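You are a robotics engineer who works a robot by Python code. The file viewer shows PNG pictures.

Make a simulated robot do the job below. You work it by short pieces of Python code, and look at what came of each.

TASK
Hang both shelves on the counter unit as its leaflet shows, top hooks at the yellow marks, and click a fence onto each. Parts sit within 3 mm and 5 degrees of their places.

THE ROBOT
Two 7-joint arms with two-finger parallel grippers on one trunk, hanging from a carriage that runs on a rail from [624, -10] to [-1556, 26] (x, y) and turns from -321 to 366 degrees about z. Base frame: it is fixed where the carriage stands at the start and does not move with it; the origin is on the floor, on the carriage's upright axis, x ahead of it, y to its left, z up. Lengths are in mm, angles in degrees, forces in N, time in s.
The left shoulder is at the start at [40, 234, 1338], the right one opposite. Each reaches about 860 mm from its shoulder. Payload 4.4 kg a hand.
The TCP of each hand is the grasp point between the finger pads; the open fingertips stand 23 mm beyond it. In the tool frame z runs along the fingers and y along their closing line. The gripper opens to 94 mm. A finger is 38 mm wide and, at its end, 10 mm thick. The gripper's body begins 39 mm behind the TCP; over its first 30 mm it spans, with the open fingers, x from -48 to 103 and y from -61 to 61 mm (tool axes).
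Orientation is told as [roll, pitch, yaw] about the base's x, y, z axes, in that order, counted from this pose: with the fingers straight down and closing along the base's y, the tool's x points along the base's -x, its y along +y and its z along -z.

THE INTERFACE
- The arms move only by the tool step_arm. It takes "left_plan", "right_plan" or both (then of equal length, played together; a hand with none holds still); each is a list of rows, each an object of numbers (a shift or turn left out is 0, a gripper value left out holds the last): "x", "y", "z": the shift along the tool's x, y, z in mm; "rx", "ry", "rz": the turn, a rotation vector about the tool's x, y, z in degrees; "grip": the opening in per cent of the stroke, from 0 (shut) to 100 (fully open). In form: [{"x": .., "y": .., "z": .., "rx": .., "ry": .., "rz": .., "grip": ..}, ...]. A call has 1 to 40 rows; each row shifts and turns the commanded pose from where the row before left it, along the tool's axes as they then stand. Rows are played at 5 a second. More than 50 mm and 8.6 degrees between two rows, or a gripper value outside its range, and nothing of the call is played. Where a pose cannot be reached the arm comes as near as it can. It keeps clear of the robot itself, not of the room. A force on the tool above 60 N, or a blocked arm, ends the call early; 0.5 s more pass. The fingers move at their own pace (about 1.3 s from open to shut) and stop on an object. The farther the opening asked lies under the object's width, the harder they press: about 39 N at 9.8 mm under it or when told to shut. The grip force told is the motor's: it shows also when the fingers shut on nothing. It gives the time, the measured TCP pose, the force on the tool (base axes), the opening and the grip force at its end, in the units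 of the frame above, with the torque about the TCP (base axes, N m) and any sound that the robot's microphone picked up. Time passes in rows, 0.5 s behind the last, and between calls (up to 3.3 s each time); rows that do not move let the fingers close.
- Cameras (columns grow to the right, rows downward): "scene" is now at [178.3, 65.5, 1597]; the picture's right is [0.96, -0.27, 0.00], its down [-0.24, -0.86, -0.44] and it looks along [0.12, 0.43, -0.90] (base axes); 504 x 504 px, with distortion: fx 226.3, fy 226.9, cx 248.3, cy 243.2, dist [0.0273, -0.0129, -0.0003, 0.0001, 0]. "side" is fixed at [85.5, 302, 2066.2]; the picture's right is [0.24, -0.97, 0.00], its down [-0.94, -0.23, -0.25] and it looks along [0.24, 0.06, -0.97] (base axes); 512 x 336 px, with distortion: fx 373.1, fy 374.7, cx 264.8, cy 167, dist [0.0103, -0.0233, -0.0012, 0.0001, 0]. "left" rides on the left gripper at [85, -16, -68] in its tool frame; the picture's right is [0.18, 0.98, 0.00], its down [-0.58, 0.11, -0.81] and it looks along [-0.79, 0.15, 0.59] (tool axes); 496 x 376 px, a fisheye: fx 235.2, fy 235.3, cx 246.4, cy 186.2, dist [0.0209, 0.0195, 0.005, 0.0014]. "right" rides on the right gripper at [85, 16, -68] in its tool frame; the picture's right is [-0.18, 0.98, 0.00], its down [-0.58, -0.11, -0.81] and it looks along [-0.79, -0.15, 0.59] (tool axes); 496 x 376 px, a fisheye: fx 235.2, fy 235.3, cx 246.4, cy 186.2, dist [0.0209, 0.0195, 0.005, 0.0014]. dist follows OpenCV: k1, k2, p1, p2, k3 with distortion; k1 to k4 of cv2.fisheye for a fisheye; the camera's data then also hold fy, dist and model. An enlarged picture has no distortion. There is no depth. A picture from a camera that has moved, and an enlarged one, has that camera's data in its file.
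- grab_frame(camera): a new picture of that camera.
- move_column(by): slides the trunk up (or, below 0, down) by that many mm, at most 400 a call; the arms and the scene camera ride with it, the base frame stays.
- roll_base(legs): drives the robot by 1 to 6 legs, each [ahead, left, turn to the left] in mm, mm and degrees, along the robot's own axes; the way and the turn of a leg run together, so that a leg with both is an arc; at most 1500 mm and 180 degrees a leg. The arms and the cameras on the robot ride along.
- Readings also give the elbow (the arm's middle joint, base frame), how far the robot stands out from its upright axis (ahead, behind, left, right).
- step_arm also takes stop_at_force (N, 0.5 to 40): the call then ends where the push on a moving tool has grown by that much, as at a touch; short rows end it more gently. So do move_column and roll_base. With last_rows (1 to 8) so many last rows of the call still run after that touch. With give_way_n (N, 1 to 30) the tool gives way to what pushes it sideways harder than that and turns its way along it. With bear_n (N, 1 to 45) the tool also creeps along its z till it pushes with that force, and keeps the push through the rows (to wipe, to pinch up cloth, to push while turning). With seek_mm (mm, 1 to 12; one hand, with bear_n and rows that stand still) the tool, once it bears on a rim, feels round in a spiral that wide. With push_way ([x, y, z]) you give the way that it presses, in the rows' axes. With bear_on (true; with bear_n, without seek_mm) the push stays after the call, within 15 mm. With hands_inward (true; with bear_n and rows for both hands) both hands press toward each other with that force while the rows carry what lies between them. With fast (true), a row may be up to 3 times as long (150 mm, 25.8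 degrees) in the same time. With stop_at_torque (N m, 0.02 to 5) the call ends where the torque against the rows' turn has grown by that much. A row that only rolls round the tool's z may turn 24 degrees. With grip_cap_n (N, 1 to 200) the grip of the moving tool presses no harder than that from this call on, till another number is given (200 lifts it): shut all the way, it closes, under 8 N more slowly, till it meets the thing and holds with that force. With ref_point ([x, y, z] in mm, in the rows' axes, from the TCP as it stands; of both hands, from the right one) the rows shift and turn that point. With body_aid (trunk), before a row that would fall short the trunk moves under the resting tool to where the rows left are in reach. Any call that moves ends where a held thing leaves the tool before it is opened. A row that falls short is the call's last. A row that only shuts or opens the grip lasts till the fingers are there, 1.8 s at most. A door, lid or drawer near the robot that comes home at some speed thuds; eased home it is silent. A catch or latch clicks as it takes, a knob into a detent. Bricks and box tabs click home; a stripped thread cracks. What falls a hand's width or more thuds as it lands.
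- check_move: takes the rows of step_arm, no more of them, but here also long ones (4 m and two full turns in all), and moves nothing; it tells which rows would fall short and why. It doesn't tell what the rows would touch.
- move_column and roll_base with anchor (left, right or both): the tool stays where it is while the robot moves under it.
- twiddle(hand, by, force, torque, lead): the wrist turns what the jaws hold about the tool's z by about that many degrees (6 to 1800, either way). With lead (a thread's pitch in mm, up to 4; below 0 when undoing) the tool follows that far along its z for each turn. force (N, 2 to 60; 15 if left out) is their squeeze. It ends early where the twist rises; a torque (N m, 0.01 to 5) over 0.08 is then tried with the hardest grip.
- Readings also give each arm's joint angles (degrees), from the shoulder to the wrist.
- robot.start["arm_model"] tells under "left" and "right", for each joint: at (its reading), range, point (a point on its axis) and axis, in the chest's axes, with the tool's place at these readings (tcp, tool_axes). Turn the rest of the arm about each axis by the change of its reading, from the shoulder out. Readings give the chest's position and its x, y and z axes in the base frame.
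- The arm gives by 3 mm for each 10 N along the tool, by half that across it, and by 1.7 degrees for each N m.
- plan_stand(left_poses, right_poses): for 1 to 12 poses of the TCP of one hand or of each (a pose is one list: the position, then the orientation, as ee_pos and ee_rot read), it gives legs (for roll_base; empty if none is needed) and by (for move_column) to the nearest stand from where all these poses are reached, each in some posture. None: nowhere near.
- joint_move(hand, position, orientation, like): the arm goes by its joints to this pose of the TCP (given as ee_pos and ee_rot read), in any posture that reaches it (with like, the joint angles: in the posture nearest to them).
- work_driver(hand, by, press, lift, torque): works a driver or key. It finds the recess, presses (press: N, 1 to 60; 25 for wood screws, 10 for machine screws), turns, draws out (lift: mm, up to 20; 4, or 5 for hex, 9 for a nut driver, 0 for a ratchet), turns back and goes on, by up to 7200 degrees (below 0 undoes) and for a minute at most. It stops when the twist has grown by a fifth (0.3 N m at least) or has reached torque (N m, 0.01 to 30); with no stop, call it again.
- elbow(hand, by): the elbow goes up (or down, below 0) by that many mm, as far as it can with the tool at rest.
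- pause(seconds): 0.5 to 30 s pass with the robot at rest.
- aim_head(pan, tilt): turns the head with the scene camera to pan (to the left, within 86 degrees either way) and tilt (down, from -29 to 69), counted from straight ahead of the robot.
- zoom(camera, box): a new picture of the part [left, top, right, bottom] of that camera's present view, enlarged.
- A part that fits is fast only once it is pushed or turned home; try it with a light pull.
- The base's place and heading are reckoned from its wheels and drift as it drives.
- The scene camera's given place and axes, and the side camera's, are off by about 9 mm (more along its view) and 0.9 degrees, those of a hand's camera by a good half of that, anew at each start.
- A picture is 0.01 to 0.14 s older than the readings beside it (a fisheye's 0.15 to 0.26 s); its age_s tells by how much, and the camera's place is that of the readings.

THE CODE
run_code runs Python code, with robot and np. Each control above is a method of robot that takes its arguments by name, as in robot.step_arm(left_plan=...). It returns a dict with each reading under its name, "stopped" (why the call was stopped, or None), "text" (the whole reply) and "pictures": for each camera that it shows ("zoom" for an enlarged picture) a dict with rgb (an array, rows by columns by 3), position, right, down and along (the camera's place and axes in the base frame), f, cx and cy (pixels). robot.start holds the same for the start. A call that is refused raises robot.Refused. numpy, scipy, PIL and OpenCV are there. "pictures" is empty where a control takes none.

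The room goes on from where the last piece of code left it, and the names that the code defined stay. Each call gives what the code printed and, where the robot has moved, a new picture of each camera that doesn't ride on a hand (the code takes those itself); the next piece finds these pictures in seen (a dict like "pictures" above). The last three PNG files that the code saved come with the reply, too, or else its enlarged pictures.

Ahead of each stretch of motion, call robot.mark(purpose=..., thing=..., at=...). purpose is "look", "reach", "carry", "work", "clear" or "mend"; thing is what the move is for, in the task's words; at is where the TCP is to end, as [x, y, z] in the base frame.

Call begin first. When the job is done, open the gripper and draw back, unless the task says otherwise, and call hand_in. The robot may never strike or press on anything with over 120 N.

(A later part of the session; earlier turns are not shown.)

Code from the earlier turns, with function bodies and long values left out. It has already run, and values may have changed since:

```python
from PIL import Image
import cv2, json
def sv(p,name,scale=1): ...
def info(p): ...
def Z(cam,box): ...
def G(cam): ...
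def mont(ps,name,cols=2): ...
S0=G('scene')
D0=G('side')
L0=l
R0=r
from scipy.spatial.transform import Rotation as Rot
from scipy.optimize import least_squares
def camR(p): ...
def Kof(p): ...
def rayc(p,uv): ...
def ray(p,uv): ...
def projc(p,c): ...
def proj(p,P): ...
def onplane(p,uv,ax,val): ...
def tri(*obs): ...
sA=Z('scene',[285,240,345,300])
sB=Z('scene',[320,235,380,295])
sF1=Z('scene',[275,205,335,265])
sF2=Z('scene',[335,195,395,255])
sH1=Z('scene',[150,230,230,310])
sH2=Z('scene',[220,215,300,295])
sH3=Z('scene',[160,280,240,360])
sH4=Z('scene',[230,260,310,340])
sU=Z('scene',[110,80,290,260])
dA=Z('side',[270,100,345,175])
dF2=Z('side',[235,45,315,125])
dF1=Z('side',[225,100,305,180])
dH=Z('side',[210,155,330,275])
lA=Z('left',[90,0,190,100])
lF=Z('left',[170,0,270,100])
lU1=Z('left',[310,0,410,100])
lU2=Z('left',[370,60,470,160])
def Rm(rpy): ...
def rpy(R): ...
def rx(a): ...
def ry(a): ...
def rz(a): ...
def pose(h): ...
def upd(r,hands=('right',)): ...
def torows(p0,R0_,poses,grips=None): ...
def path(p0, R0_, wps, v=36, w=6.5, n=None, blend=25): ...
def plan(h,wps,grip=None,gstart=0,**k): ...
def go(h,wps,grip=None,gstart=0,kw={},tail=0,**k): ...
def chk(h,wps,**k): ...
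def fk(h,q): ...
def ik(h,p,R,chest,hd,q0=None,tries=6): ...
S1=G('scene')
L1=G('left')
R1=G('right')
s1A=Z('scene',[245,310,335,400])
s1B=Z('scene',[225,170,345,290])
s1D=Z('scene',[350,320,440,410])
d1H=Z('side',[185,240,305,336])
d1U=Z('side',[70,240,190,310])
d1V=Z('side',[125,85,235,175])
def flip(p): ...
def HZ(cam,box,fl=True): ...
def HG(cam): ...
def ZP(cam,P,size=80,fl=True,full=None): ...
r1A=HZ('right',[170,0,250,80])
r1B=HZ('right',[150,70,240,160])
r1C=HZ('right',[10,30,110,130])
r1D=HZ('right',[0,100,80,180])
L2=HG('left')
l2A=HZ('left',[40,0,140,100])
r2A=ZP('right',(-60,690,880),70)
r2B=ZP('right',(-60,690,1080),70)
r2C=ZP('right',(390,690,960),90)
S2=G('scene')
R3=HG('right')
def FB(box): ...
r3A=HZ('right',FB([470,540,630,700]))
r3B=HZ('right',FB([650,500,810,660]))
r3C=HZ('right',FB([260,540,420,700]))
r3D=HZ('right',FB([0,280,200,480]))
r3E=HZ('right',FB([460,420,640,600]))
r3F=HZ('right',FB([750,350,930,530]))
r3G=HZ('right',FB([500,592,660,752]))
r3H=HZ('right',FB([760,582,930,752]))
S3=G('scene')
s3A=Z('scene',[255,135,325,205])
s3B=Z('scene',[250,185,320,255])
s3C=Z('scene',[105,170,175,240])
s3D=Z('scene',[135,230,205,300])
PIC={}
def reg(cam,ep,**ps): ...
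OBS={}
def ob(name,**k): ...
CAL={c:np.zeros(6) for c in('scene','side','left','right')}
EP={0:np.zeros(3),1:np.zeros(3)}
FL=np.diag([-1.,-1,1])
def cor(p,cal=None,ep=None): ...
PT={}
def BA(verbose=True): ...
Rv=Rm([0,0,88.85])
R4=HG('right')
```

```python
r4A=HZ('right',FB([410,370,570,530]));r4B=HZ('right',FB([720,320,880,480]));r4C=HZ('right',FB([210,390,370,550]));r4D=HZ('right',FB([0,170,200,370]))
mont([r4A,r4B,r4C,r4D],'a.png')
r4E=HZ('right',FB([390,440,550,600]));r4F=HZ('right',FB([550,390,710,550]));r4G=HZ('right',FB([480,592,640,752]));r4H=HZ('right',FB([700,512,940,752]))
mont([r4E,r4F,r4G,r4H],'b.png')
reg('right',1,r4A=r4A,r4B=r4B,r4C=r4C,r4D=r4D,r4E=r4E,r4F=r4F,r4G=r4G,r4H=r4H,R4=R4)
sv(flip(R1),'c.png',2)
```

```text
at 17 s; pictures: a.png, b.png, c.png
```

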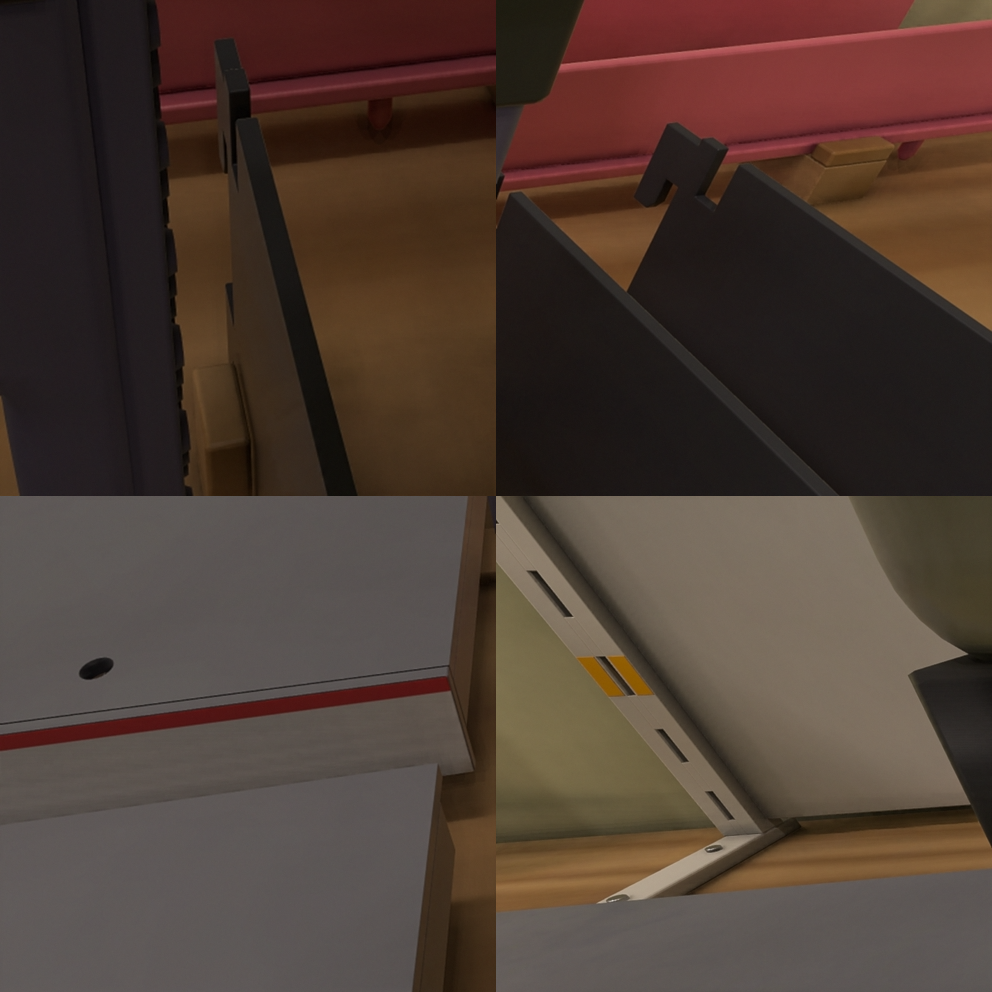

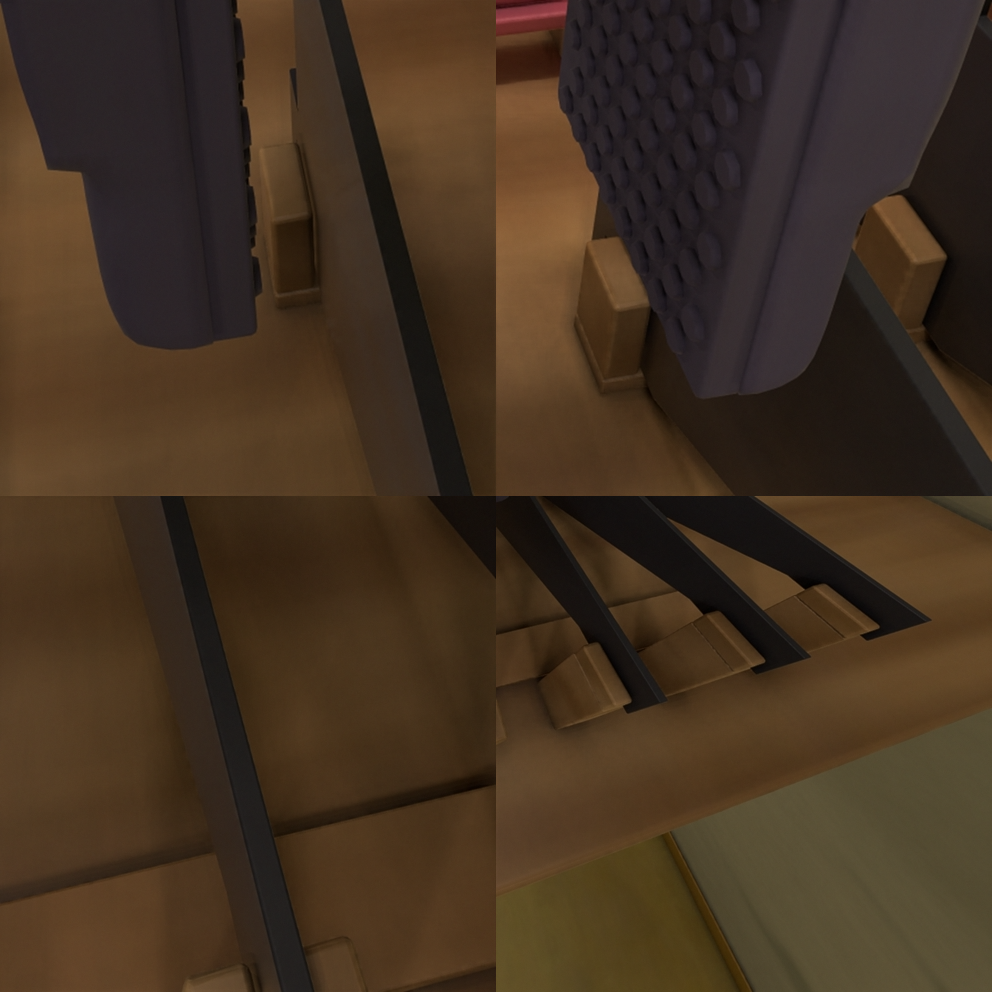

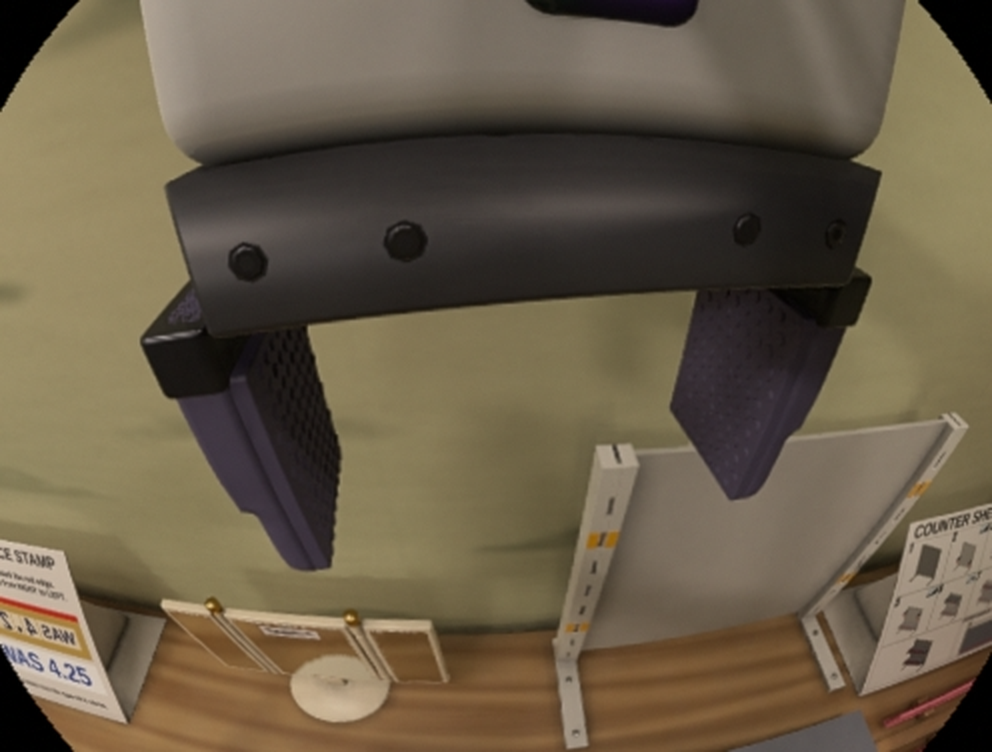

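```python
gs=[HZ('right',FB([u-60,v-60,u+60,v+60])) for u,v in [(247,262),(405,241),(748,229),(836,233)]]
mont(gs,'a.png')
reg('right',1,**{f'rg{i}':g for i,g in enumerate(gs)})
LG=HG('left');sv(flip(LG),'c.png',2)
gl=[HZ('left',FB([u-60,v-60,u+60,v+60])) for u,v in [(992-757,752-557),(992-654,752-563),(992-317,752-544),(992-182,752-522)]]
mont(gl,'b.png')
reg('left',1,**{f'lg{i}':g for i,g in enumerate(gl)})
```

```text
at 17 s; pictures: a.png, c.png, b.png
```

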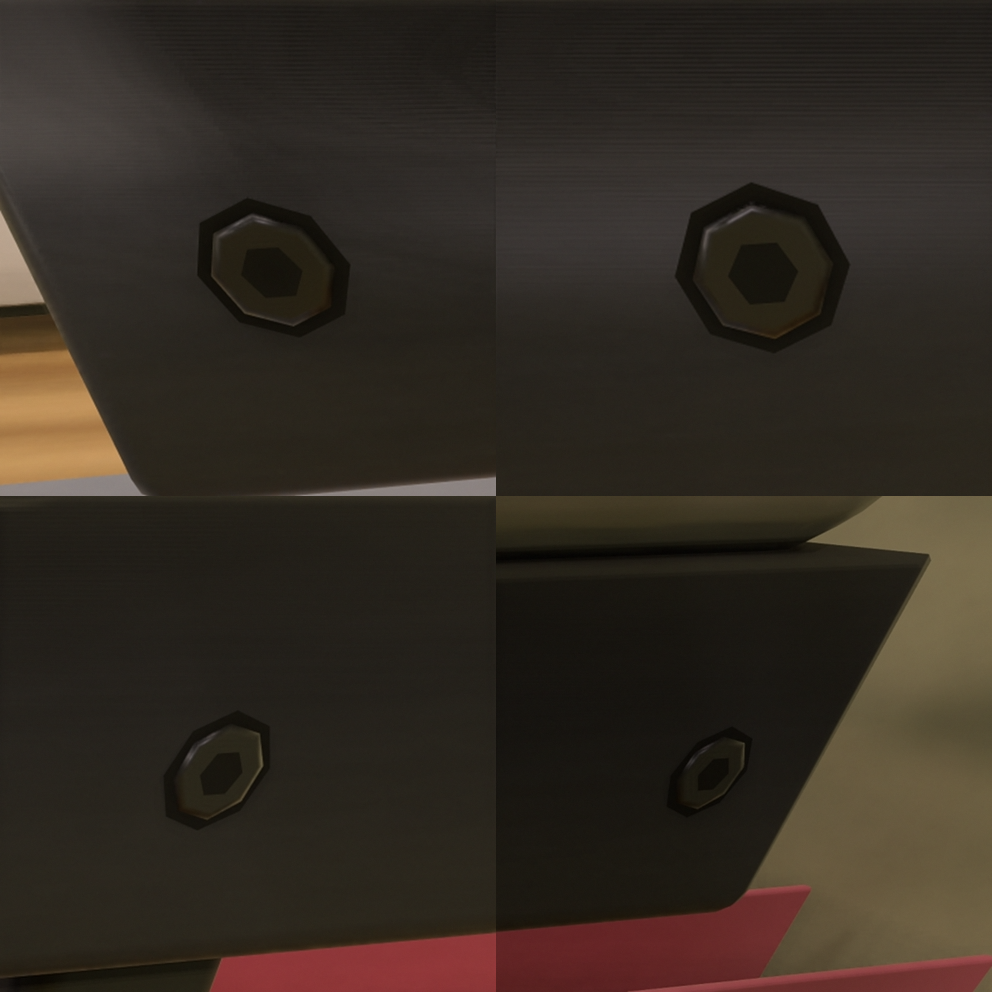

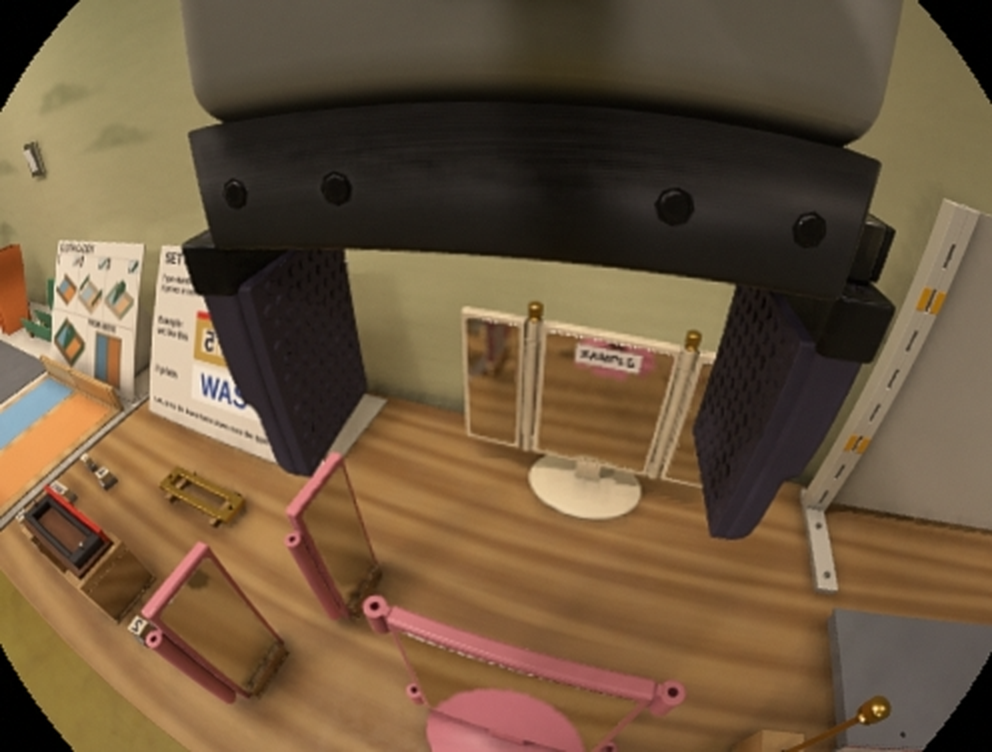

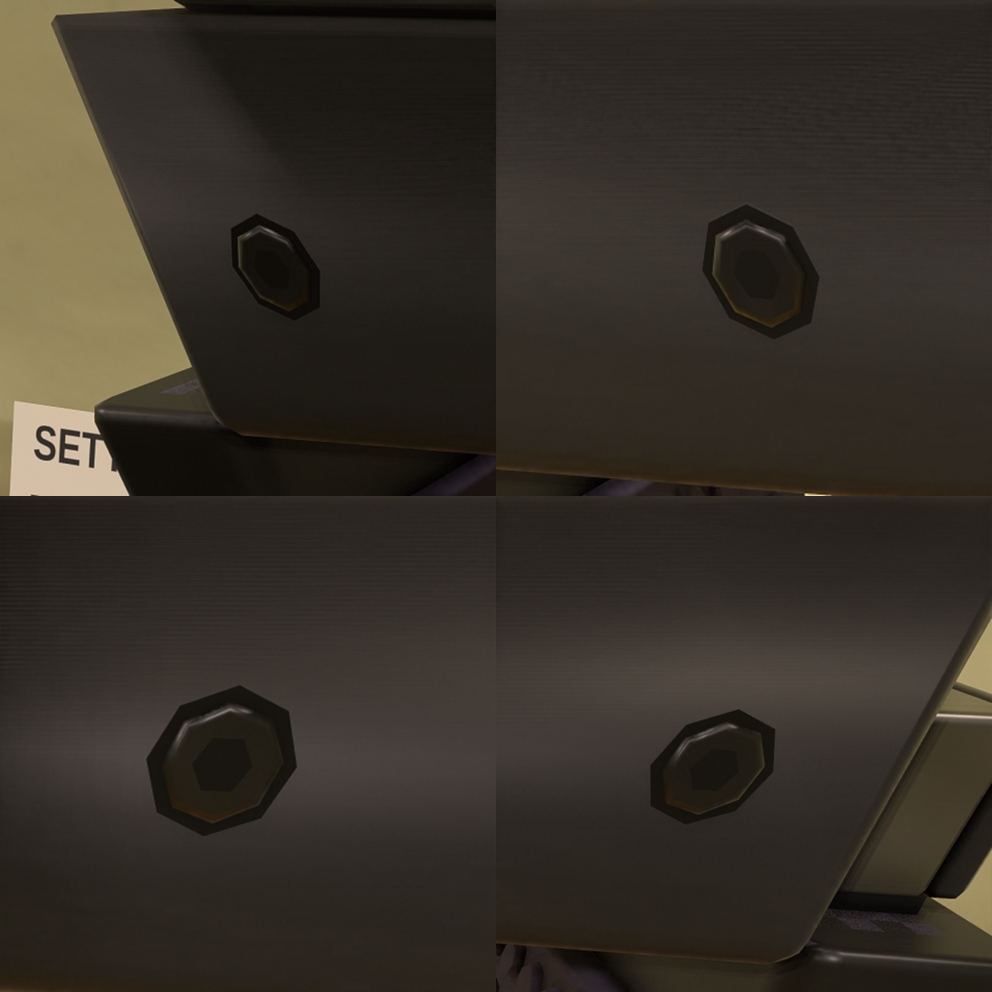

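```python
for k in ('r1A','r2A','r3A','r4A','l2A','lg0'):
    p=PIC[k];t,R=p['tool'];print(k,R.T@(p['position']-t),(R.T@camR(p)@FL).round(4).ravel().tolist())
NOM={}
for c,k in (('right','r4A'),('left','lg0')):
    p=PIC[k];t,R=p['tool'];NOM[c]=(np.mean([PIC[j]['tool'][1].T@(PIC[j]['position']-PIC[j]['tool'][0]) for j in PIC if PIC[j]['cam']==c and 'tool' in PIC[j]],0),R.T@camR(p)@FL)
print(NOM)
ob('ULlo',r4D=(616,676));ob('ULs1',r4D=(713,848))
ob('b1h',r4A=(224,40));ob('b4h',r4B=(674,124));ob('farR',r4C=(96,668));ob('nearBR',r4C=(438,765))
ob('b2t',r4H=(664,702));ob('b3t',r4H=(807,657));ob('b4t',r4H=(928,621))
ob('b1n',r3A=(139,185),r4A=(246,119));ob('b3n',r3B=(667,162),r4B=(515,193));ob('b4n',r3B=(874,122),r4B=(746,164))
R1f=flip(R1);R1f['flipped']=True;R1f['cam']='right';LGf=flip(LG);LGf['flipped']=True;LGf['cam']='left'
h2=lambda u,v:((u-.5)/2,(v-.5)/2)
GOBS=[(gs[0],(272,272),'so',1),(gs[1],(763-496,273),'si',1),(gs[2],(221,773-496),'si',-1),(gs[3],(713-496,773-496),'so',-1),
(gl[0],(271,268),'so',1),(gl[1],(756-496,274),'si',1),(gl[2],(222,764-496),'si',-1),(gl[3],(714-496,767-496),'so',-1),
(r4E,(256,333),'tn',16.05),(r4F,(701-496,398),'tn',-16.05),(R1f,h2(331,567),'tn',47.05),(R1f,h2(731,499),'tn',-47.05),
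(LGf,h2(305,473),'tn',47.1),(LGf,h2(712,536),'tn',-47.1),
(r4F,(560-496,102),'tf',-16.05),(R1f,h2(671,408),'tf',-47.05),(R1f,h2(340,458),'tf',47.05),(LGf,h2(366,392),'tf',47.1),(LGf,h2(694,432),'tf',-47.1)]
GP=np.array([25,-50,38,20,18.5,22.7,.5])
def gpt(g,kind,s):
    return {'so':[g[0],s*g[2],g[1]],'si':[g[0],s*g[3],g[1]],'tn':[g[4],s+np.sign(s)*g[6],g[5]],'tf':[-g[4],s+np.sign(s)*g[6],g[5]-1]}[kind]
def camtool(p,cal=None):
    c=(cal or CAL)[p['cam']];t,R=NOM[p['cam']]
    return t+R@c[3:],R@Rot.from_rotvec(np.radians(c[:3])).as_matrix()@(FL if p.get('flipped') else np.eye(3))
VP={}
def vkey(p): return (p['cam'],)+tuple(np.round(p['position'],1))
def cor(p,cal=None,ep=None,vp=None):
    cal=cal or CAL;ep=ep or EP;vp=VP if vp is None else vp;c=cal[p['cam']];R=camR(p);F=FL if p.get('flipped') else np.eye(3)
    Rr=R@F;pos=np.array(p['position'])+Rr@c[3:];R=Rr@Rot.from_rotvec(np.radians(c[:3])).as_matrix()@F
    e=ep[p.get('ep',1)] if p['cam']!='side' else np.zeros(3)
    if e.any(): Q=rz(e[2]);pos=Q@pos+[e[0],e[1],0];R=Q@R
    v=vp.get(vkey(p))
    if v is not None: pos=pos+v[:3];R=Rot.from_rotvec(np.radians(v[3:])).as_matrix()@R
    q=dict(p);q.update(position=pos,right=R[:,0],down=R[:,1],along=R[:,2]);return q
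from scipy.sparse import lil_matrix
CONS=[]
def BA(verbose=True,show=None):
    global GP
    names=[n for n in OBS if len(OBS[n])>1];cams=list(CAL)
    for n in names: PT[n]=tri(*[(cor(PIC[k]),uv) for k,uv in OBS[n].items()])[0]
    used=sorted({k for n in names for k in OBS[n]});vks=sorted({vkey(PIC[k]) for k in used if PIC[k]['cam']!='side'})
    ol=[(i,used.index(k),n,k) for i,n in enumerate(names) for k in OBS[n]];oi=np.array([o[0] for o in ol]);ok=np.array([o[1] for o in ol])
    rc=np.array([rayc(PIC[k],OBS[n][k])[0] for _,_,n,k in ol]);ff=np.array([PIC[k]['f'] for _,_,n,k in ol]);grc=[rayc(p,uv)[0] for p,uv,_,_ in GOBS]
    Ru=[camR(PIC[k]) for k in used];Fu=np.array([FL if PIC[k].get('flipped') else np.eye(3) for k in used]);Rr=np.array(Ru)@Fu;Pu=np.array([PIC[k]['position'] for k in used])
    ci=np.array([cams.index(PIC[k]['cam']) for k in used]);e0=np.array([PIC[k]['ep']==0 for k in used]);vi=np.array([vks.index(vkey(PIC[k])) if PIC[k]['cam']!='side' else len(vks) for k in used])
    nv=len(vks)
    def un(x):
        cal={c:x[6*i:6*i+6] for i,c in enumerate(cams)};return cal,x[24:27],x[27:34],x[34:34+6*nv].reshape(-1,6),x[34+6*nv:].reshape(-1,3)
    def f(x,det=False):
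        cal,e,g,V,X=un(x);cc=x[:24].reshape(4,6)
        pos=Pu+np.einsum('nij,nj->ni',Rr,cc[ci,3:]);R=Rr@Rot.from_rotvec(np.radians(cc[:,:3])).as_matrix()[ci]@Fu
        Q=rz(e[2]);pos[e0]=pos[e0]@Q.T+[e[0],e[1],0];R[e0]=Q@R[e0]
        V2=np.r_[V,np.zeros((1,6))];pos=pos+V2[vi,:3];R=Rot.from_rotvec(np.radians(V2[:,3:])).as_matrix()[vi]@R
        c=np.einsum('nji,nj->ni',R[ok],X[oi]-pos[ok]);d=np.linalg.norm(c,axis=1)[:,None];er=(c/d-rc)*d;sg=np.hypot(.2+d*.0002,d/ff[:,None]*.8)
        res=list((er/sg).ravel());D=[(o[2],o[3],round(float(np.linalg.norm(a)),1),round(float(np.linalg.norm(a/b)),1)) for o,a,b in zip(ol,er,sg)] if det else []
        ct={(c_,fl):camtool(dict(cam=c_,flipped=fl),cal) for c_ in('left','right') for fl in (True,)}
        for (p,uv,kind,s),r_ in zip(GOBS,grc):
            t,Rc=ct[p['cam'],True];c=Rc.T@(np.array(gpt(g,kind,s))-t);d=np.linalg.norm(c);er=(c/d-r_)*d;sg={'s':.08,'t':.4}[kind[0]]*(2 if kind=='tf' else 1);res+=list(er/sg)
            if det: D.append((kind,s,round(float(np.linalg.norm(er)),2),round(float(np.linalg.norm(er)/sg),1)))
        for c in cams:
            s=1 if c in('scene','side') else .55;res+=list(cal[c][:3]/(.6*s))+list(cal[c][3:]/(7*s))
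        res+=list(e/[4,4,1])+list((g[4:]-[18.5,22.7,.5])/[.7,.5,.5])+list((V/[.8,.8,.8,.06,.06,.06]).ravel())
        P=dict(zip(names,X))
        for fn in CONS: res+=list(np.atleast_1d(fn(P)))
        return D if det else np.array(res)
    x0=np.r_[np.concatenate([CAL[c] for c in cams]),EP[0],GP,np.concatenate([VP.get(k,np.zeros(6)) for k in vks]),np.concatenate([PT[n] for n in names])]
    s=least_squares(f,x0,loss='soft_l1',f_scale=2,max_nfev=30,x_scale='jac')
    cal,e,GP,V,X=un(s.x);CAL.update(cal);EP[0]=e
    for k,v in zip(vks,V): VP[k]=v
    for n,P in zip(names,X): PT[n]=P
    if verbose:
        print(CAL,EP,GP,'cost',s.cost);print([d for d in f(s.x,True) if d[3]>2])
        for k in vks: print([k[0]]+[float(a) for a in k[1:]],VP[k])
        for n in (show or names): print(n,PT[n])
CONS=[lambda P:[(P['ULlo'][2]-P['URlo'][2])/.5,(P['ULup'][2]-P['URup'][2])/.5,(P['ULs1'][2]-P['URs1'][2])/.7,(P['ULs2'][2]-P['URs2'][2])/.7,(P['ULs1'][2]-P['ULs2'][2])/.5],
 lambda P:np.r_[(P['ULup']-P['ULlo']-[0,0,200])/.4,(P['URup']-P['URlo']-[0,0,200])/.4],
 lambda P:[(P[a][2]-P[b][2])/.5 for a,b in [('farL','farR'),('nearL','nearR'),('farR','nearR'),('farBR','farR'),('nearBR','nearR'),('farBL','farL'),('nearBL','nearL')]]]
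import time;t=time.time();BA();print(time.time()-t)
```

```text
r1A [ 85.83  16.48 -67.8 ] [-0.1851, -0.5816, -0.7922, 0.9827, -0.1086, -0.15, 0.0012, -0.8062, 0.5916]
r2A [ 85.99  17.61 -69.6 ] [-0.186, -0.5826, -0.7912, 0.9825, -0.1096, -0.1503, 0.0008, -0.8054, 0.5928]
r3A [ 85.52  16.86 -69.95] [-0.1834, -0.5826, -0.7918, 0.983, -0.1074, -0.1487, 0.0016, -0.8056, 0.5924]
r4A [ 87.6   15.72 -68.85] [-0.1841, -0.5805, -0.7932, 0.9829, -0.1092, -0.1482, -0.0006, -0.8069, 0.5907]
l2A [ 85.41 -16.97 -68.58] [0.1854, -0.5828, -0.7912, 0.9827, 0.1118, 0.1479, 0.0022, -0.8049, 0.5934]
lg0 [ 85.42 -17.07 -68.58] [0.1855, -0.5827, -0.7912, 0.9826, 0.1119, 0.148, 0.0022, -0.805, 0.5933]
{'right': (array([ 86.54,  16.37, -69.13]), array([[-0.18, -0.58, -0.79],
       [ 0.98, -0.11, -0.15],
       [-0.  , -0.81,  0.59]])), 'left': (array([ 85.41, -17.04, -68.58]), array([[ 0.19, -0.58, -0.79],
       [ 0.98,  0.11,  0.15],
       [ 0.  , -0.8 ,  0.59]]))}
{'scene': array([ 0.97,  0.2 , -0.34, -2.4 , -2.41, 12.67]), 'side': array([ 0.09, -0.14, -0.12, -1.93,  1.25, -5.82]), 'left': array([-0.1 , -0.17, -0.29,  5.07, -2.3 ,  7.66]), 'right': array([-0.03,  0.63,  0.17,  6.24,  3.58, 11.36])} {0: array([-1.9 , -0.8 , -0.05]), 1: array([0., 0., 0.])} [ 24.8  -48.45  40.11  22.03  17.59  22.57   1.12] cost 82.82532594904025
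[('b3t', 'lA', 1.8, 2.1), ('b1h', 'lA', 2.2, 2.9), ('b3h', 'lA', 2.9, 3.7), ('nearBR', 'sH4', 1.3, 2.2), ('tn', 47.1, 1.02, 2.6), ('tf', 47.1, 1.7, 2.1)]
['left', -354.4, 223.7, 1268.5] [ 0.5   0.03  0.32 -0.   -0.03 -0.  ]
['left', 308.4, 475.7, 1360.1] [-0.67 -0.75  0.83 -0.02 -0.01 -0.01]
['right', -139.3, 429.9, 1488.2] [ 1.54  0.01  1.03  0.02 -0.03 -0.14]
['right', -139.1, 430.1, 1389.2] [-0.78  0.83 -0.4   0.02  0.01  0.04]
['right', 419.3, 212.2, 1070.6] [ 0.09 -0.23 -0.5   0.    0.02  0.04]
['right', 421.8, 170.6, 981.6] [-1.03  0.03 -1.25 -0.05 -0.01  0.03]
['scene', -86.4, 169.1, 1597.0] [ 0.3  -0.3  -0.09 -0.02 -0.02  0.  ]
['scene', 16.5, 225.7, 1502.9] [-0.29 -0.27  0.15 -0.    0.01  0.01]
['scene', 178.3, 65.5, 1597.0] [ 0.57  0.71 -0.19  0.03 -0.04 -0.01]
ULlo [-35.27 682.77 918.49]
ULup [ -35.57  682.86 1118.58]
ULs1 [-35.15 652.68 792.17]
ULs2 [-36.59 572.66 792.1 ]
URlo [386.13 675.63 918.46]
URup [ 386.24  675.71 1118.6 ]
URs1 [386.32 645.03 792.13]
URs2 [384.99 565.   792.03]
b1t [436.55 183.31 859.58]
b2t [492.2  182.53 858.78]
b3t [547.14 181.72 859.14]
b4t [601.86 180.63 859.15]
b1h [440.05 343.61 855.95]
b2h [495.77 342.79 854.85]
b3h [551.03 341.73 855.36]
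b4h [606.08 340.36 856.1 ]
farR [310.05 361.05 823.48]
farL [  9.87 366.23 823.49]
nearR [307.04 186.   823.4 ]
nearL [  7.04 191.33 823.32]
farBR [379.6  498.11 823.42]
nearBR [376.92 322.76 823.41]
farBL [-54.9  505.59 823.56]
nearBL [-57.53 331.33 823.23]
f1Rtop [832.01 396.41 837.95]
f2Rtop [832.94 456.74 837.66]
f1Ltop [431.67 403.52 838.81]
f2Ltop [431.08 461.49 844.23]
b1n [439.56 322.68 858.49]
b3n [549.92 320.52 858.46]
b4n [605.59 319.75 858.45]
3.2292754650115967
at 17 s; pictures: none, as the robot has not moved
```

```python
for c,s in(('right',1),('left',-1)):
    Rs=Rot.from_matrix([PIC[j]['tool'][1].T@camR(PIC[j])@(FL if PIC[j]['flipped'] else np.eye(3)) for j in PIC if PIC[j]['cam']==c and 'tool' in PIC[j]]).mean().as_matrix()
    NOM[c]=(np.array([85.3,16.2*s,-68.3]),Rs)
BA(show=['ULlo','URlo','b1h','b1t','b1n','b4h','b4t','b4n'])
from PIL import ImageDraw
def rect(p,o,ex,ey,xr,yr,s=10,step=5,gain=1,grid=True):
    o,ex,ey=map(lambda a:np.array(a,float),(o,ex,ey))
    xs=np.arange(xr[0]*s,xr[1]*s)/s;ys=np.arange(yr[1]*s,yr[0]*s,-1)/s
    X,Y=np.meshgrid(xs,ys);P=o+X[...,None]*ex+Y[...,None]*ey
    c=(P.reshape(-1,3)-p['position'])@camR(p)
    uv=(projc(p,c) if p.get('model') else np.c_[p['f']*c[:,0]/c[:,2]+p['cx'],p['f']*c[:,1]/c[:,2]+p['cy']]).reshape(*X.shape,2).astype(np.float32)
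    im=cv2.remap(p['rgb'],uv[...,0],uv[...,1],cv2.INTER_CUBIC)
    im=(255*(np.clip(im/255.*gain,0,1))**(.7 if gain>1 else 1)).astype(np.uint8)
    I=Image.fromarray(im);d=ImageDraw.Draw(I,'RGBA')
    if grid:
      for x in range(int(np.ceil(xr[0]/step))*step,int(xr[1]),step): d.line([((x-xr[0])*s,0),((x-xr[0])*s,I.height)],fill=(0,255,255,60));d.text(((x-xr[0])*s+2,2),str(x),fill=(255,255,0))
      for y in range(int(np.ceil(yr[0]/step))*step,int(yr[1]),step): d.line([(0,(yr[1]-y)*s),(I.width,(yr[1]-y)*s)],fill=(0,255,255,60));d.text((2,(yr[1]-y)*s),str(y),fill=(255,255,0))
    return np.array(I)
YAW=-1.0
EX=rz(YAW)@[1,0,0];EY=rz(YAW)@[0,1,0];EZ=np.array([0,0,1.])
o4=PT['b4n']-EX*1.3;o3=PT['b3n']-EX*1.3
mont([rect(cor(r4B),o4,EY,EZ,(-15,30),(-80,10),gain=2.5),rect(cor(r3B),o4,EY,EZ,(-15,30),(-80,10),gain=2.5),rect(cor(r3B),o3,EY,EZ,(-15,30),(-80,10),gain=2.5)],'a.png',3)
mont([rect(cor(r2B),PT['ULup'],EX,EZ,(-22,22),(-70,20)),rect(cor(r2A),PT['ULlo'],EX,EZ,(-22,22),(-70,20)),rect(cor(r4D),PT['ULlo'],EX,EZ,(-22,22),(-70,20))],'b.png',3)
```

```text
{'scene': array([ 0.99,  0.19, -0.31, -2.18, -2.08, 12.13]), 'side': array([ 0.09, -0.13, -0.09, -1.32,  1.41, -5.87]), 'left': array([-0.09, -0.19, -0.27,  4.26, -2.23,  7.64]), 'right': array([-0.04,  0.62,  0.2 ,  6.28,  3.55, 10.24])} {0: array([-2.07, -0.85, -0.06]), 1: array([0., 0., 0.])} [ 24.57 -48.23  40.06  22.    17.52  22.57   1.03] cost 82.75899109838619
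[('b3t', 'lA', 1.8, 2.1), ('b1h', 'lA', 2.2, 3.0), ('b3h', 'lA', 2.9, 3.7), ('nearBR', 'sH4', 1.2, 2.1), ('tn', 47.1, 0.98, 2.5), ('tf', 47.1, 1.75, 2.2)]
['left', -354.4, 223.7, 1268.5] [ 0.42 -0.04  0.28 -0.   -0.03 -0.  ]
['left', 308.4, 475.7, 1360.1] [-0.67 -0.69  1.13 -0.02 -0.01 -0.01]
['right', -139.3, 429.9, 1488.2] [ 1.79  0.08  0.98  0.03 -0.03 -0.14]
['right', -139.1, 430.1, 1389.2] [-0.59  0.91 -0.39  0.02  0.01  0.04]
['right', 419.3, 212.2, 1070.6] [ 0.07 -0.16 -0.6  -0.    0.02  0.04]
['right', 421.8, 170.6, 981.6] [-1.1   0.14 -1.32 -0.05 -0.01  0.03]
['scene', -86.4, 169.1, 1597.0] [ 0.16 -0.39 -0.12 -0.03 -0.01  0.01]
['scene', 16.5, 225.7, 1502.9] [-0.24 -0.41  0.21 -0.01  0.01  0.  ]
['scene', 178.3, 65.5, 1597.0] [ 0.57  0.65 -0.23  0.03 -0.04 -0.01]
ULlo [-35.09 682.02 919.2 ]
URlo [386.11 674.6  919.16]
b1h [439.82 342.78 856.6 ]
b1t [436.24 182.57 860.15]
b1n [439.31 321.85 859.15]
b4h [605.77 339.43 856.72]
b4t [601.47 179.79 859.71]
b4n [605.26 318.83 859.07]
at 17 s; pictures: a.png, b.png
```

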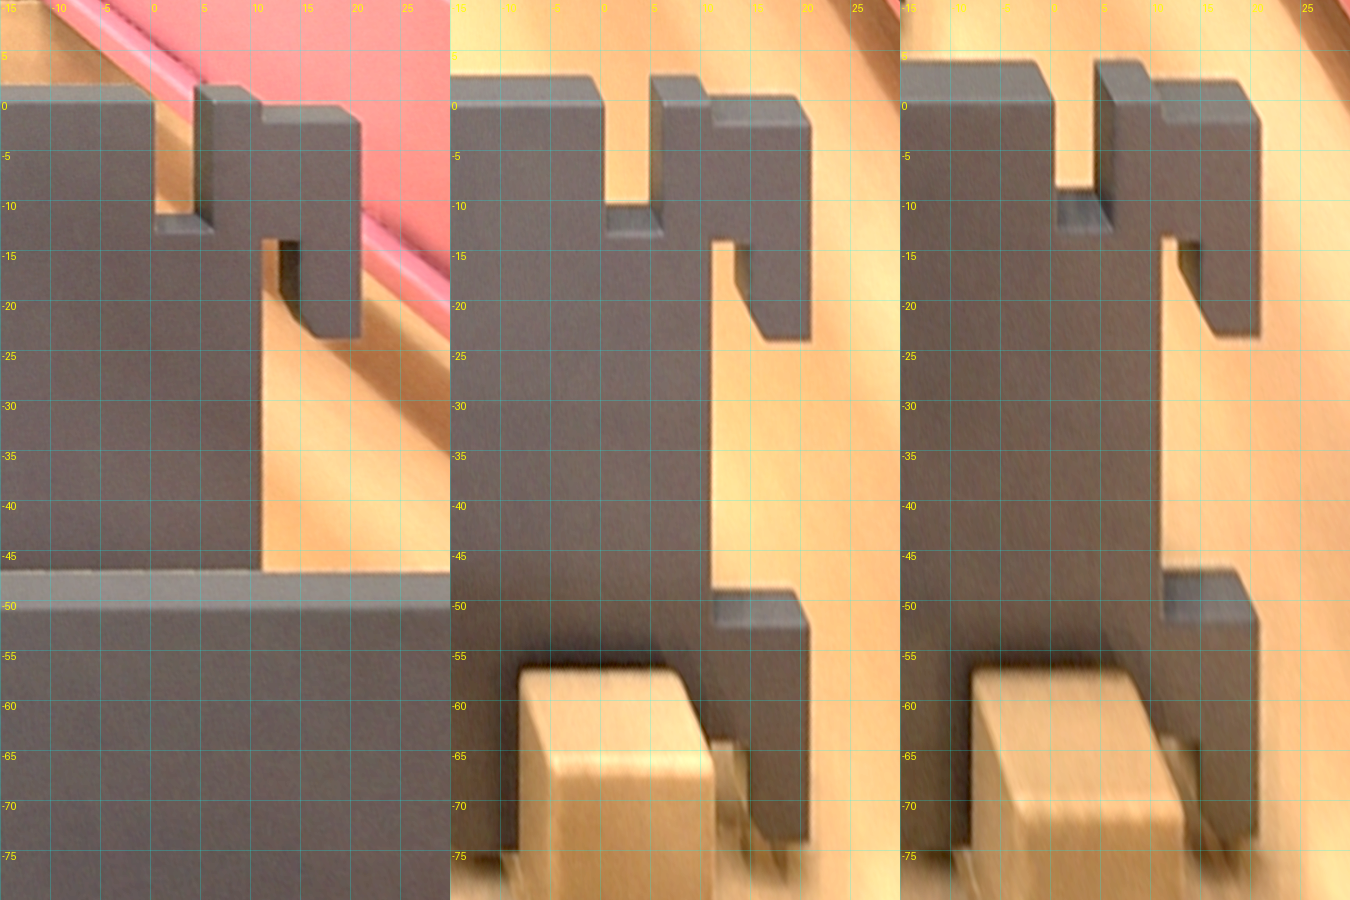

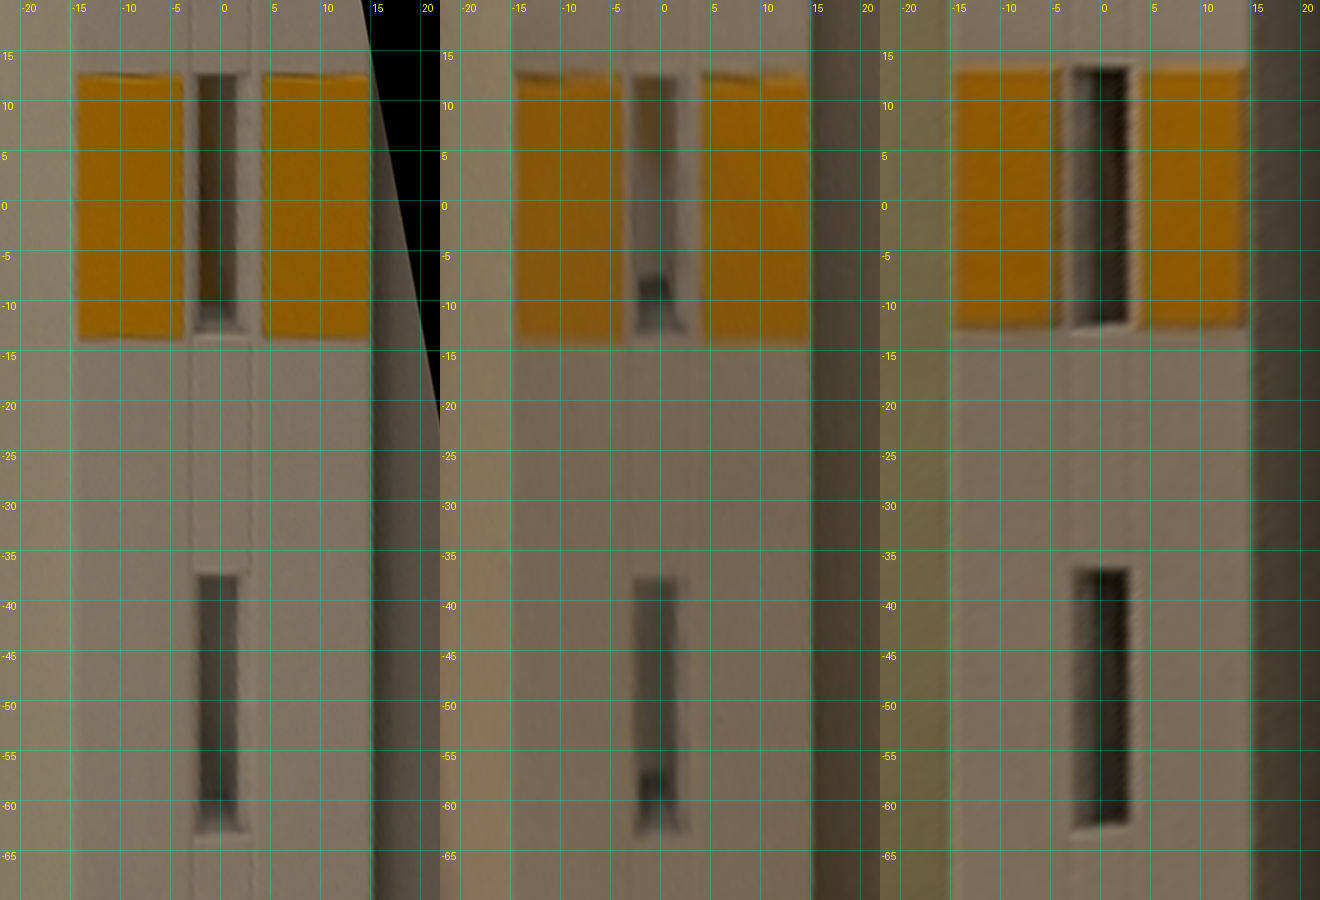

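```python
def tcp_cam(p):
    q=cor(p);t,Rc=camtool(p);R=camR(q)@Rc.T;return q['position']-R@t,R
def rel(h,d,R=None,**k):
    p,Q=pose(h);return go(h,[(p+np.array(d,float),Q if R is None else R)],**k)
t4,Q4=tcp_cam(r4A);print(t4,rpy(Q4))
ub=(PT['b1h']-PT['b1t']);ub[2]=0;ub/=np.linalg.norm(ub);print(np.degrees(np.arctan2(ub[1],ub[0])))
tg=PT['b1n']+ub*(11-70)+[0,0,-12];print(tg)
r=rel('right',tg-t4,v=25)
R5=HG('right');sv(flip(R5),'a.png',2)
```

```text
[438.44 255.87 912.16] [ 0.03 -0.12 88.94]
88.72031060827202
[438.   262.86 847.15]
stopped: None t 18.3
right pos [436.8, 263.6, 847.5] rot [0.0, 0.0, 88.9] F [0.2, 0.0, -0.1] T [0.02, 0.01, 0.02] gap 32.1 0.0 
   q [75.5, 97.4, -126.0, 127.6, -124.9, 50.9, -129.7] elbow [602.0, 86.2, 1230.1]
  > right joints allow a turn about the tool's z of: [300.0, -40.0]
at 18 s; pictures: scene, side, a.png
```

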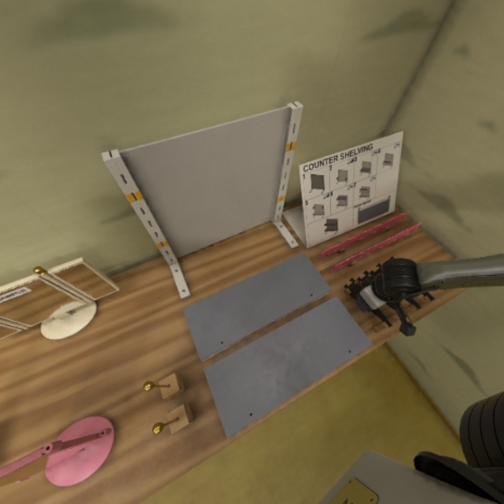

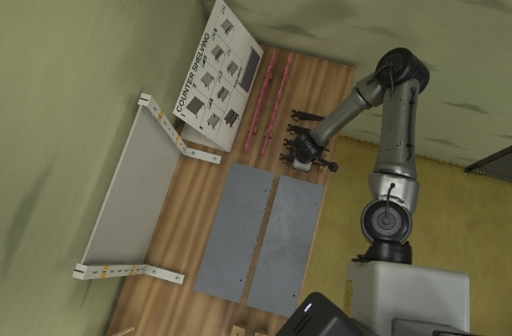

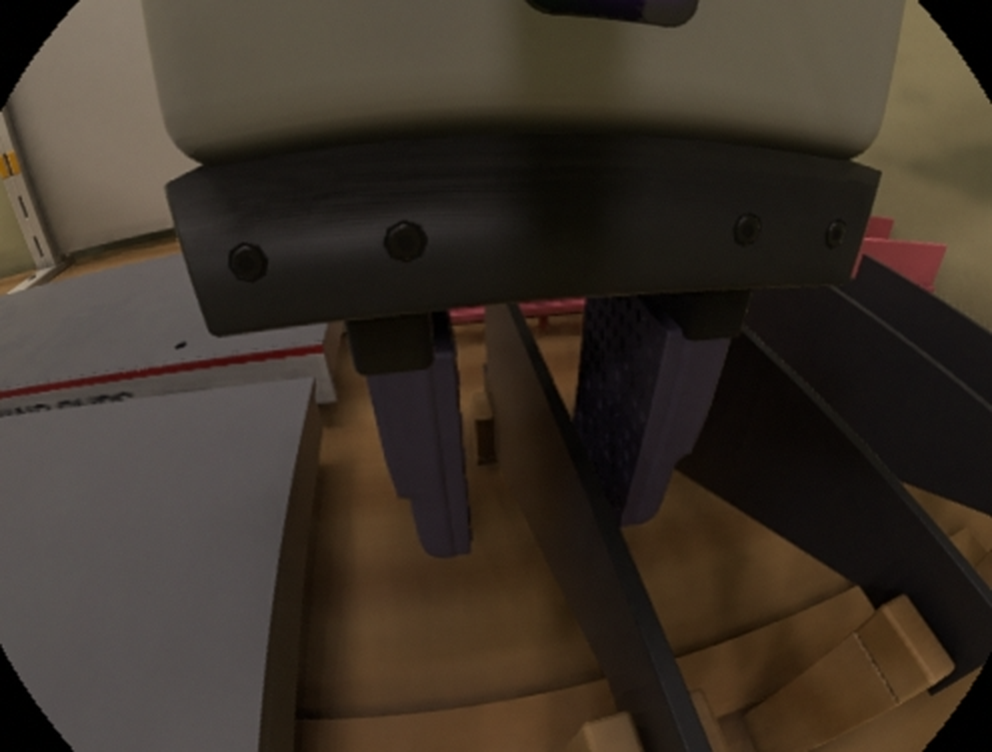

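```python
r5A=HZ('right',FB([440,300,620,480]));r5B=HZ('right',FB([570,582,740,752]));r5C=HZ('right',FB([160,300,360,500]));r5D=HZ('right',FB([810,550,990,730]))
reg('right',1,r5A=r5A,r5B=r5B,r5C=r5C,r5D=r5D,R5=R5)
def br(p,g=2): return (255*np.clip(p['rgb']/255.*g,0,1)**.75).astype(np.uint8)
mont([br(p) for p in (r5A,r5B,r5C,r5D)],'a.png')
mont([br(p) for p in (r4E,r4G,r4C,r4H)],'b.png')
```

```text
at 18 s; pictures: a.png, b.png
```

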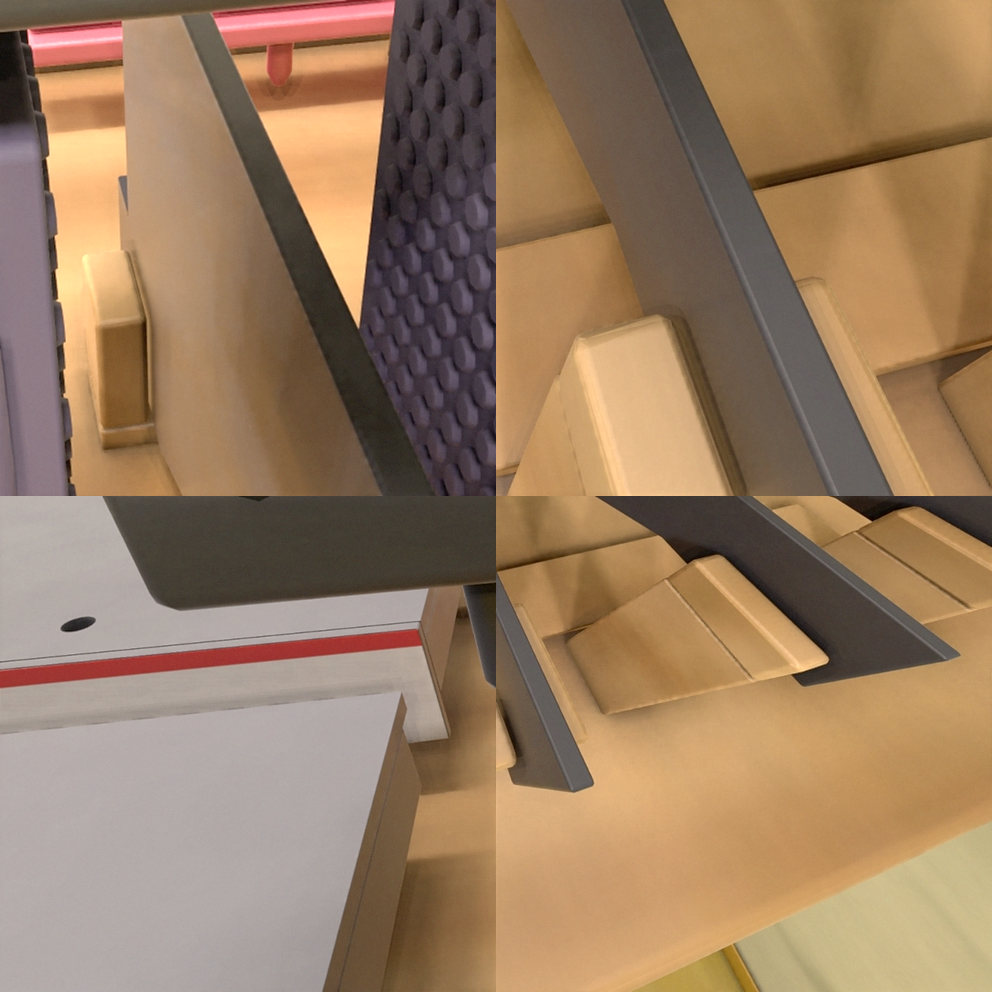

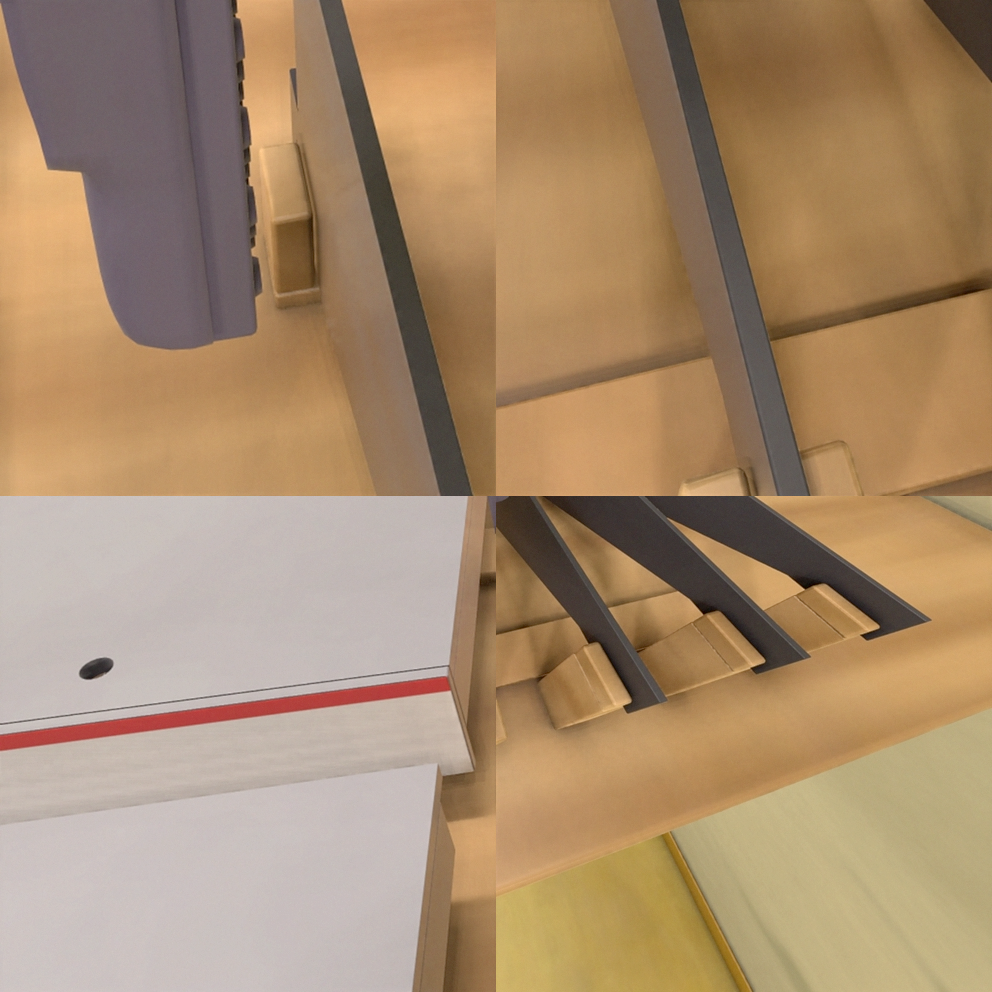

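```python
ob('b1t',r5D=(583.5,788.5));ob('b2t',r5D=(955,657));ob('farR',r5C=(78,624));ob('nearBR',r5C=(402,692))
ob('farFRb',r5C=(448,739),r4C=(470,772),r3C=(416,742));ob('farFRt',r5C=(419,628),r4C=(447,676),r3C=(402,690))
ob('blk1',r5A=(103,449),r4E=(277,308),r3A=(105,403))
ob('b1lh',r5A=(118,177),r4E=(290,70),r3A=(114,209))
for k in('b1h','b2h','b3h','b4h','b3t'): OBS[k].pop('lA',None)
BA(show=['ULlo','URlo','b1h','b1t','b1n','b1lh','b2t','farFRb','farFRt','blk1','farR','nearBR'])
t5,Q5=tcp_cam(r5A);print(t5,rpy(Q5))
for k in('b1h','b1n','b1t','b1lh'): print(k,Q5.T@(PT[k]-t5))
```

```text
{'scene': array([ 1.01,  0.21, -0.29, -2.37, -1.62, 11.76]), 'side': array([ 0.09, -0.13, -0.05, -1.04,  1.55, -6.37]), 'left': array([-0.04, -0.16, -0.28,  4.23, -2.22,  7.7 ]), 'right': array([-0.09,  0.59,  0.22,  6.29,  3.47, 10.32])} {0: array([-1.72, -0.3 , -0.06]), 1: array([0., 0., 0.])} [ 24.61 -48.18  40.01  21.98  17.51  22.58   1.01] cost 62.1789703287652
[('nearBR', 'sH4', 1.4, 2.4), ('tn', 47.1, 0.96, 2.4), ('tf', 47.1, 1.77, 2.2)]
['left', -354.4, 223.7, 1268.5] [ 0.39  0.02  0.31  0.   -0.03 -0.  ]
['left', 308.4, 475.7, 1360.1] [-0.48 -0.26  0.28 -0.02  0.   -0.  ]
['right', -139.3, 429.9, 1488.2] [ 1.66 -0.07  1.04  0.02 -0.03 -0.14]
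['right', -139.1, 430.1, 1389.2] [-0.69  0.81 -0.37  0.02  0.01  0.04]
['right', 419.1, 176.1, 915.1] [ 0.12  0.59  0.68  0.02  0.01 -0.  ]
['right', 419.3, 212.2, 1070.6] [ 0.15 -0.51 -0.64 -0.    0.02  0.04]
['right', 421.8, 170.6, 981.6] [-1.11 -0.14 -1.43 -0.04 -0.02  0.03]
['scene', -86.4, 169.1, 1597.0] [-0.02 -0.36 -0.09 -0.03  0.    0.01]
['scene', 16.5, 225.7, 1502.9] [-0.12 -0.23  0.15 -0.01  0.    0.  ]
['scene', 178.3, 65.5, 1597.0] [ 0.41  0.25 -0.18  0.01 -0.03 -0.01]
ULlo [-35.08 682.12 919.28]
URlo [386.19 674.58 919.27]
b1h [439.83 341.89 857.29]
b1t [436.98 182.39 857.72]
b1n [439.45 321.66 859.07]
b1lh [438.53 342.25 806.83]
b2t [492.44 181.48 858.12]
farFRb [376.5  344.48 795.6 ]
farFRt [377.18 344.36 823.71]
blk1 [430.5  313.23 780.17]
farR [310.   360.14 824.04]
nearBR [376.87 321.81 824.03]
[436.94 261.84 847.68] [ 0.02 -0.14 88.96]
b1h [-80.11  -1.44  -9.43]
b1n [-59.88  -1.42 -11.25]
b1t [ 79.42  -1.48 -10.23]
b1lh [-80.33  -0.15  41.04]
at 18 s; pictures: none, as the robot has not moved
```

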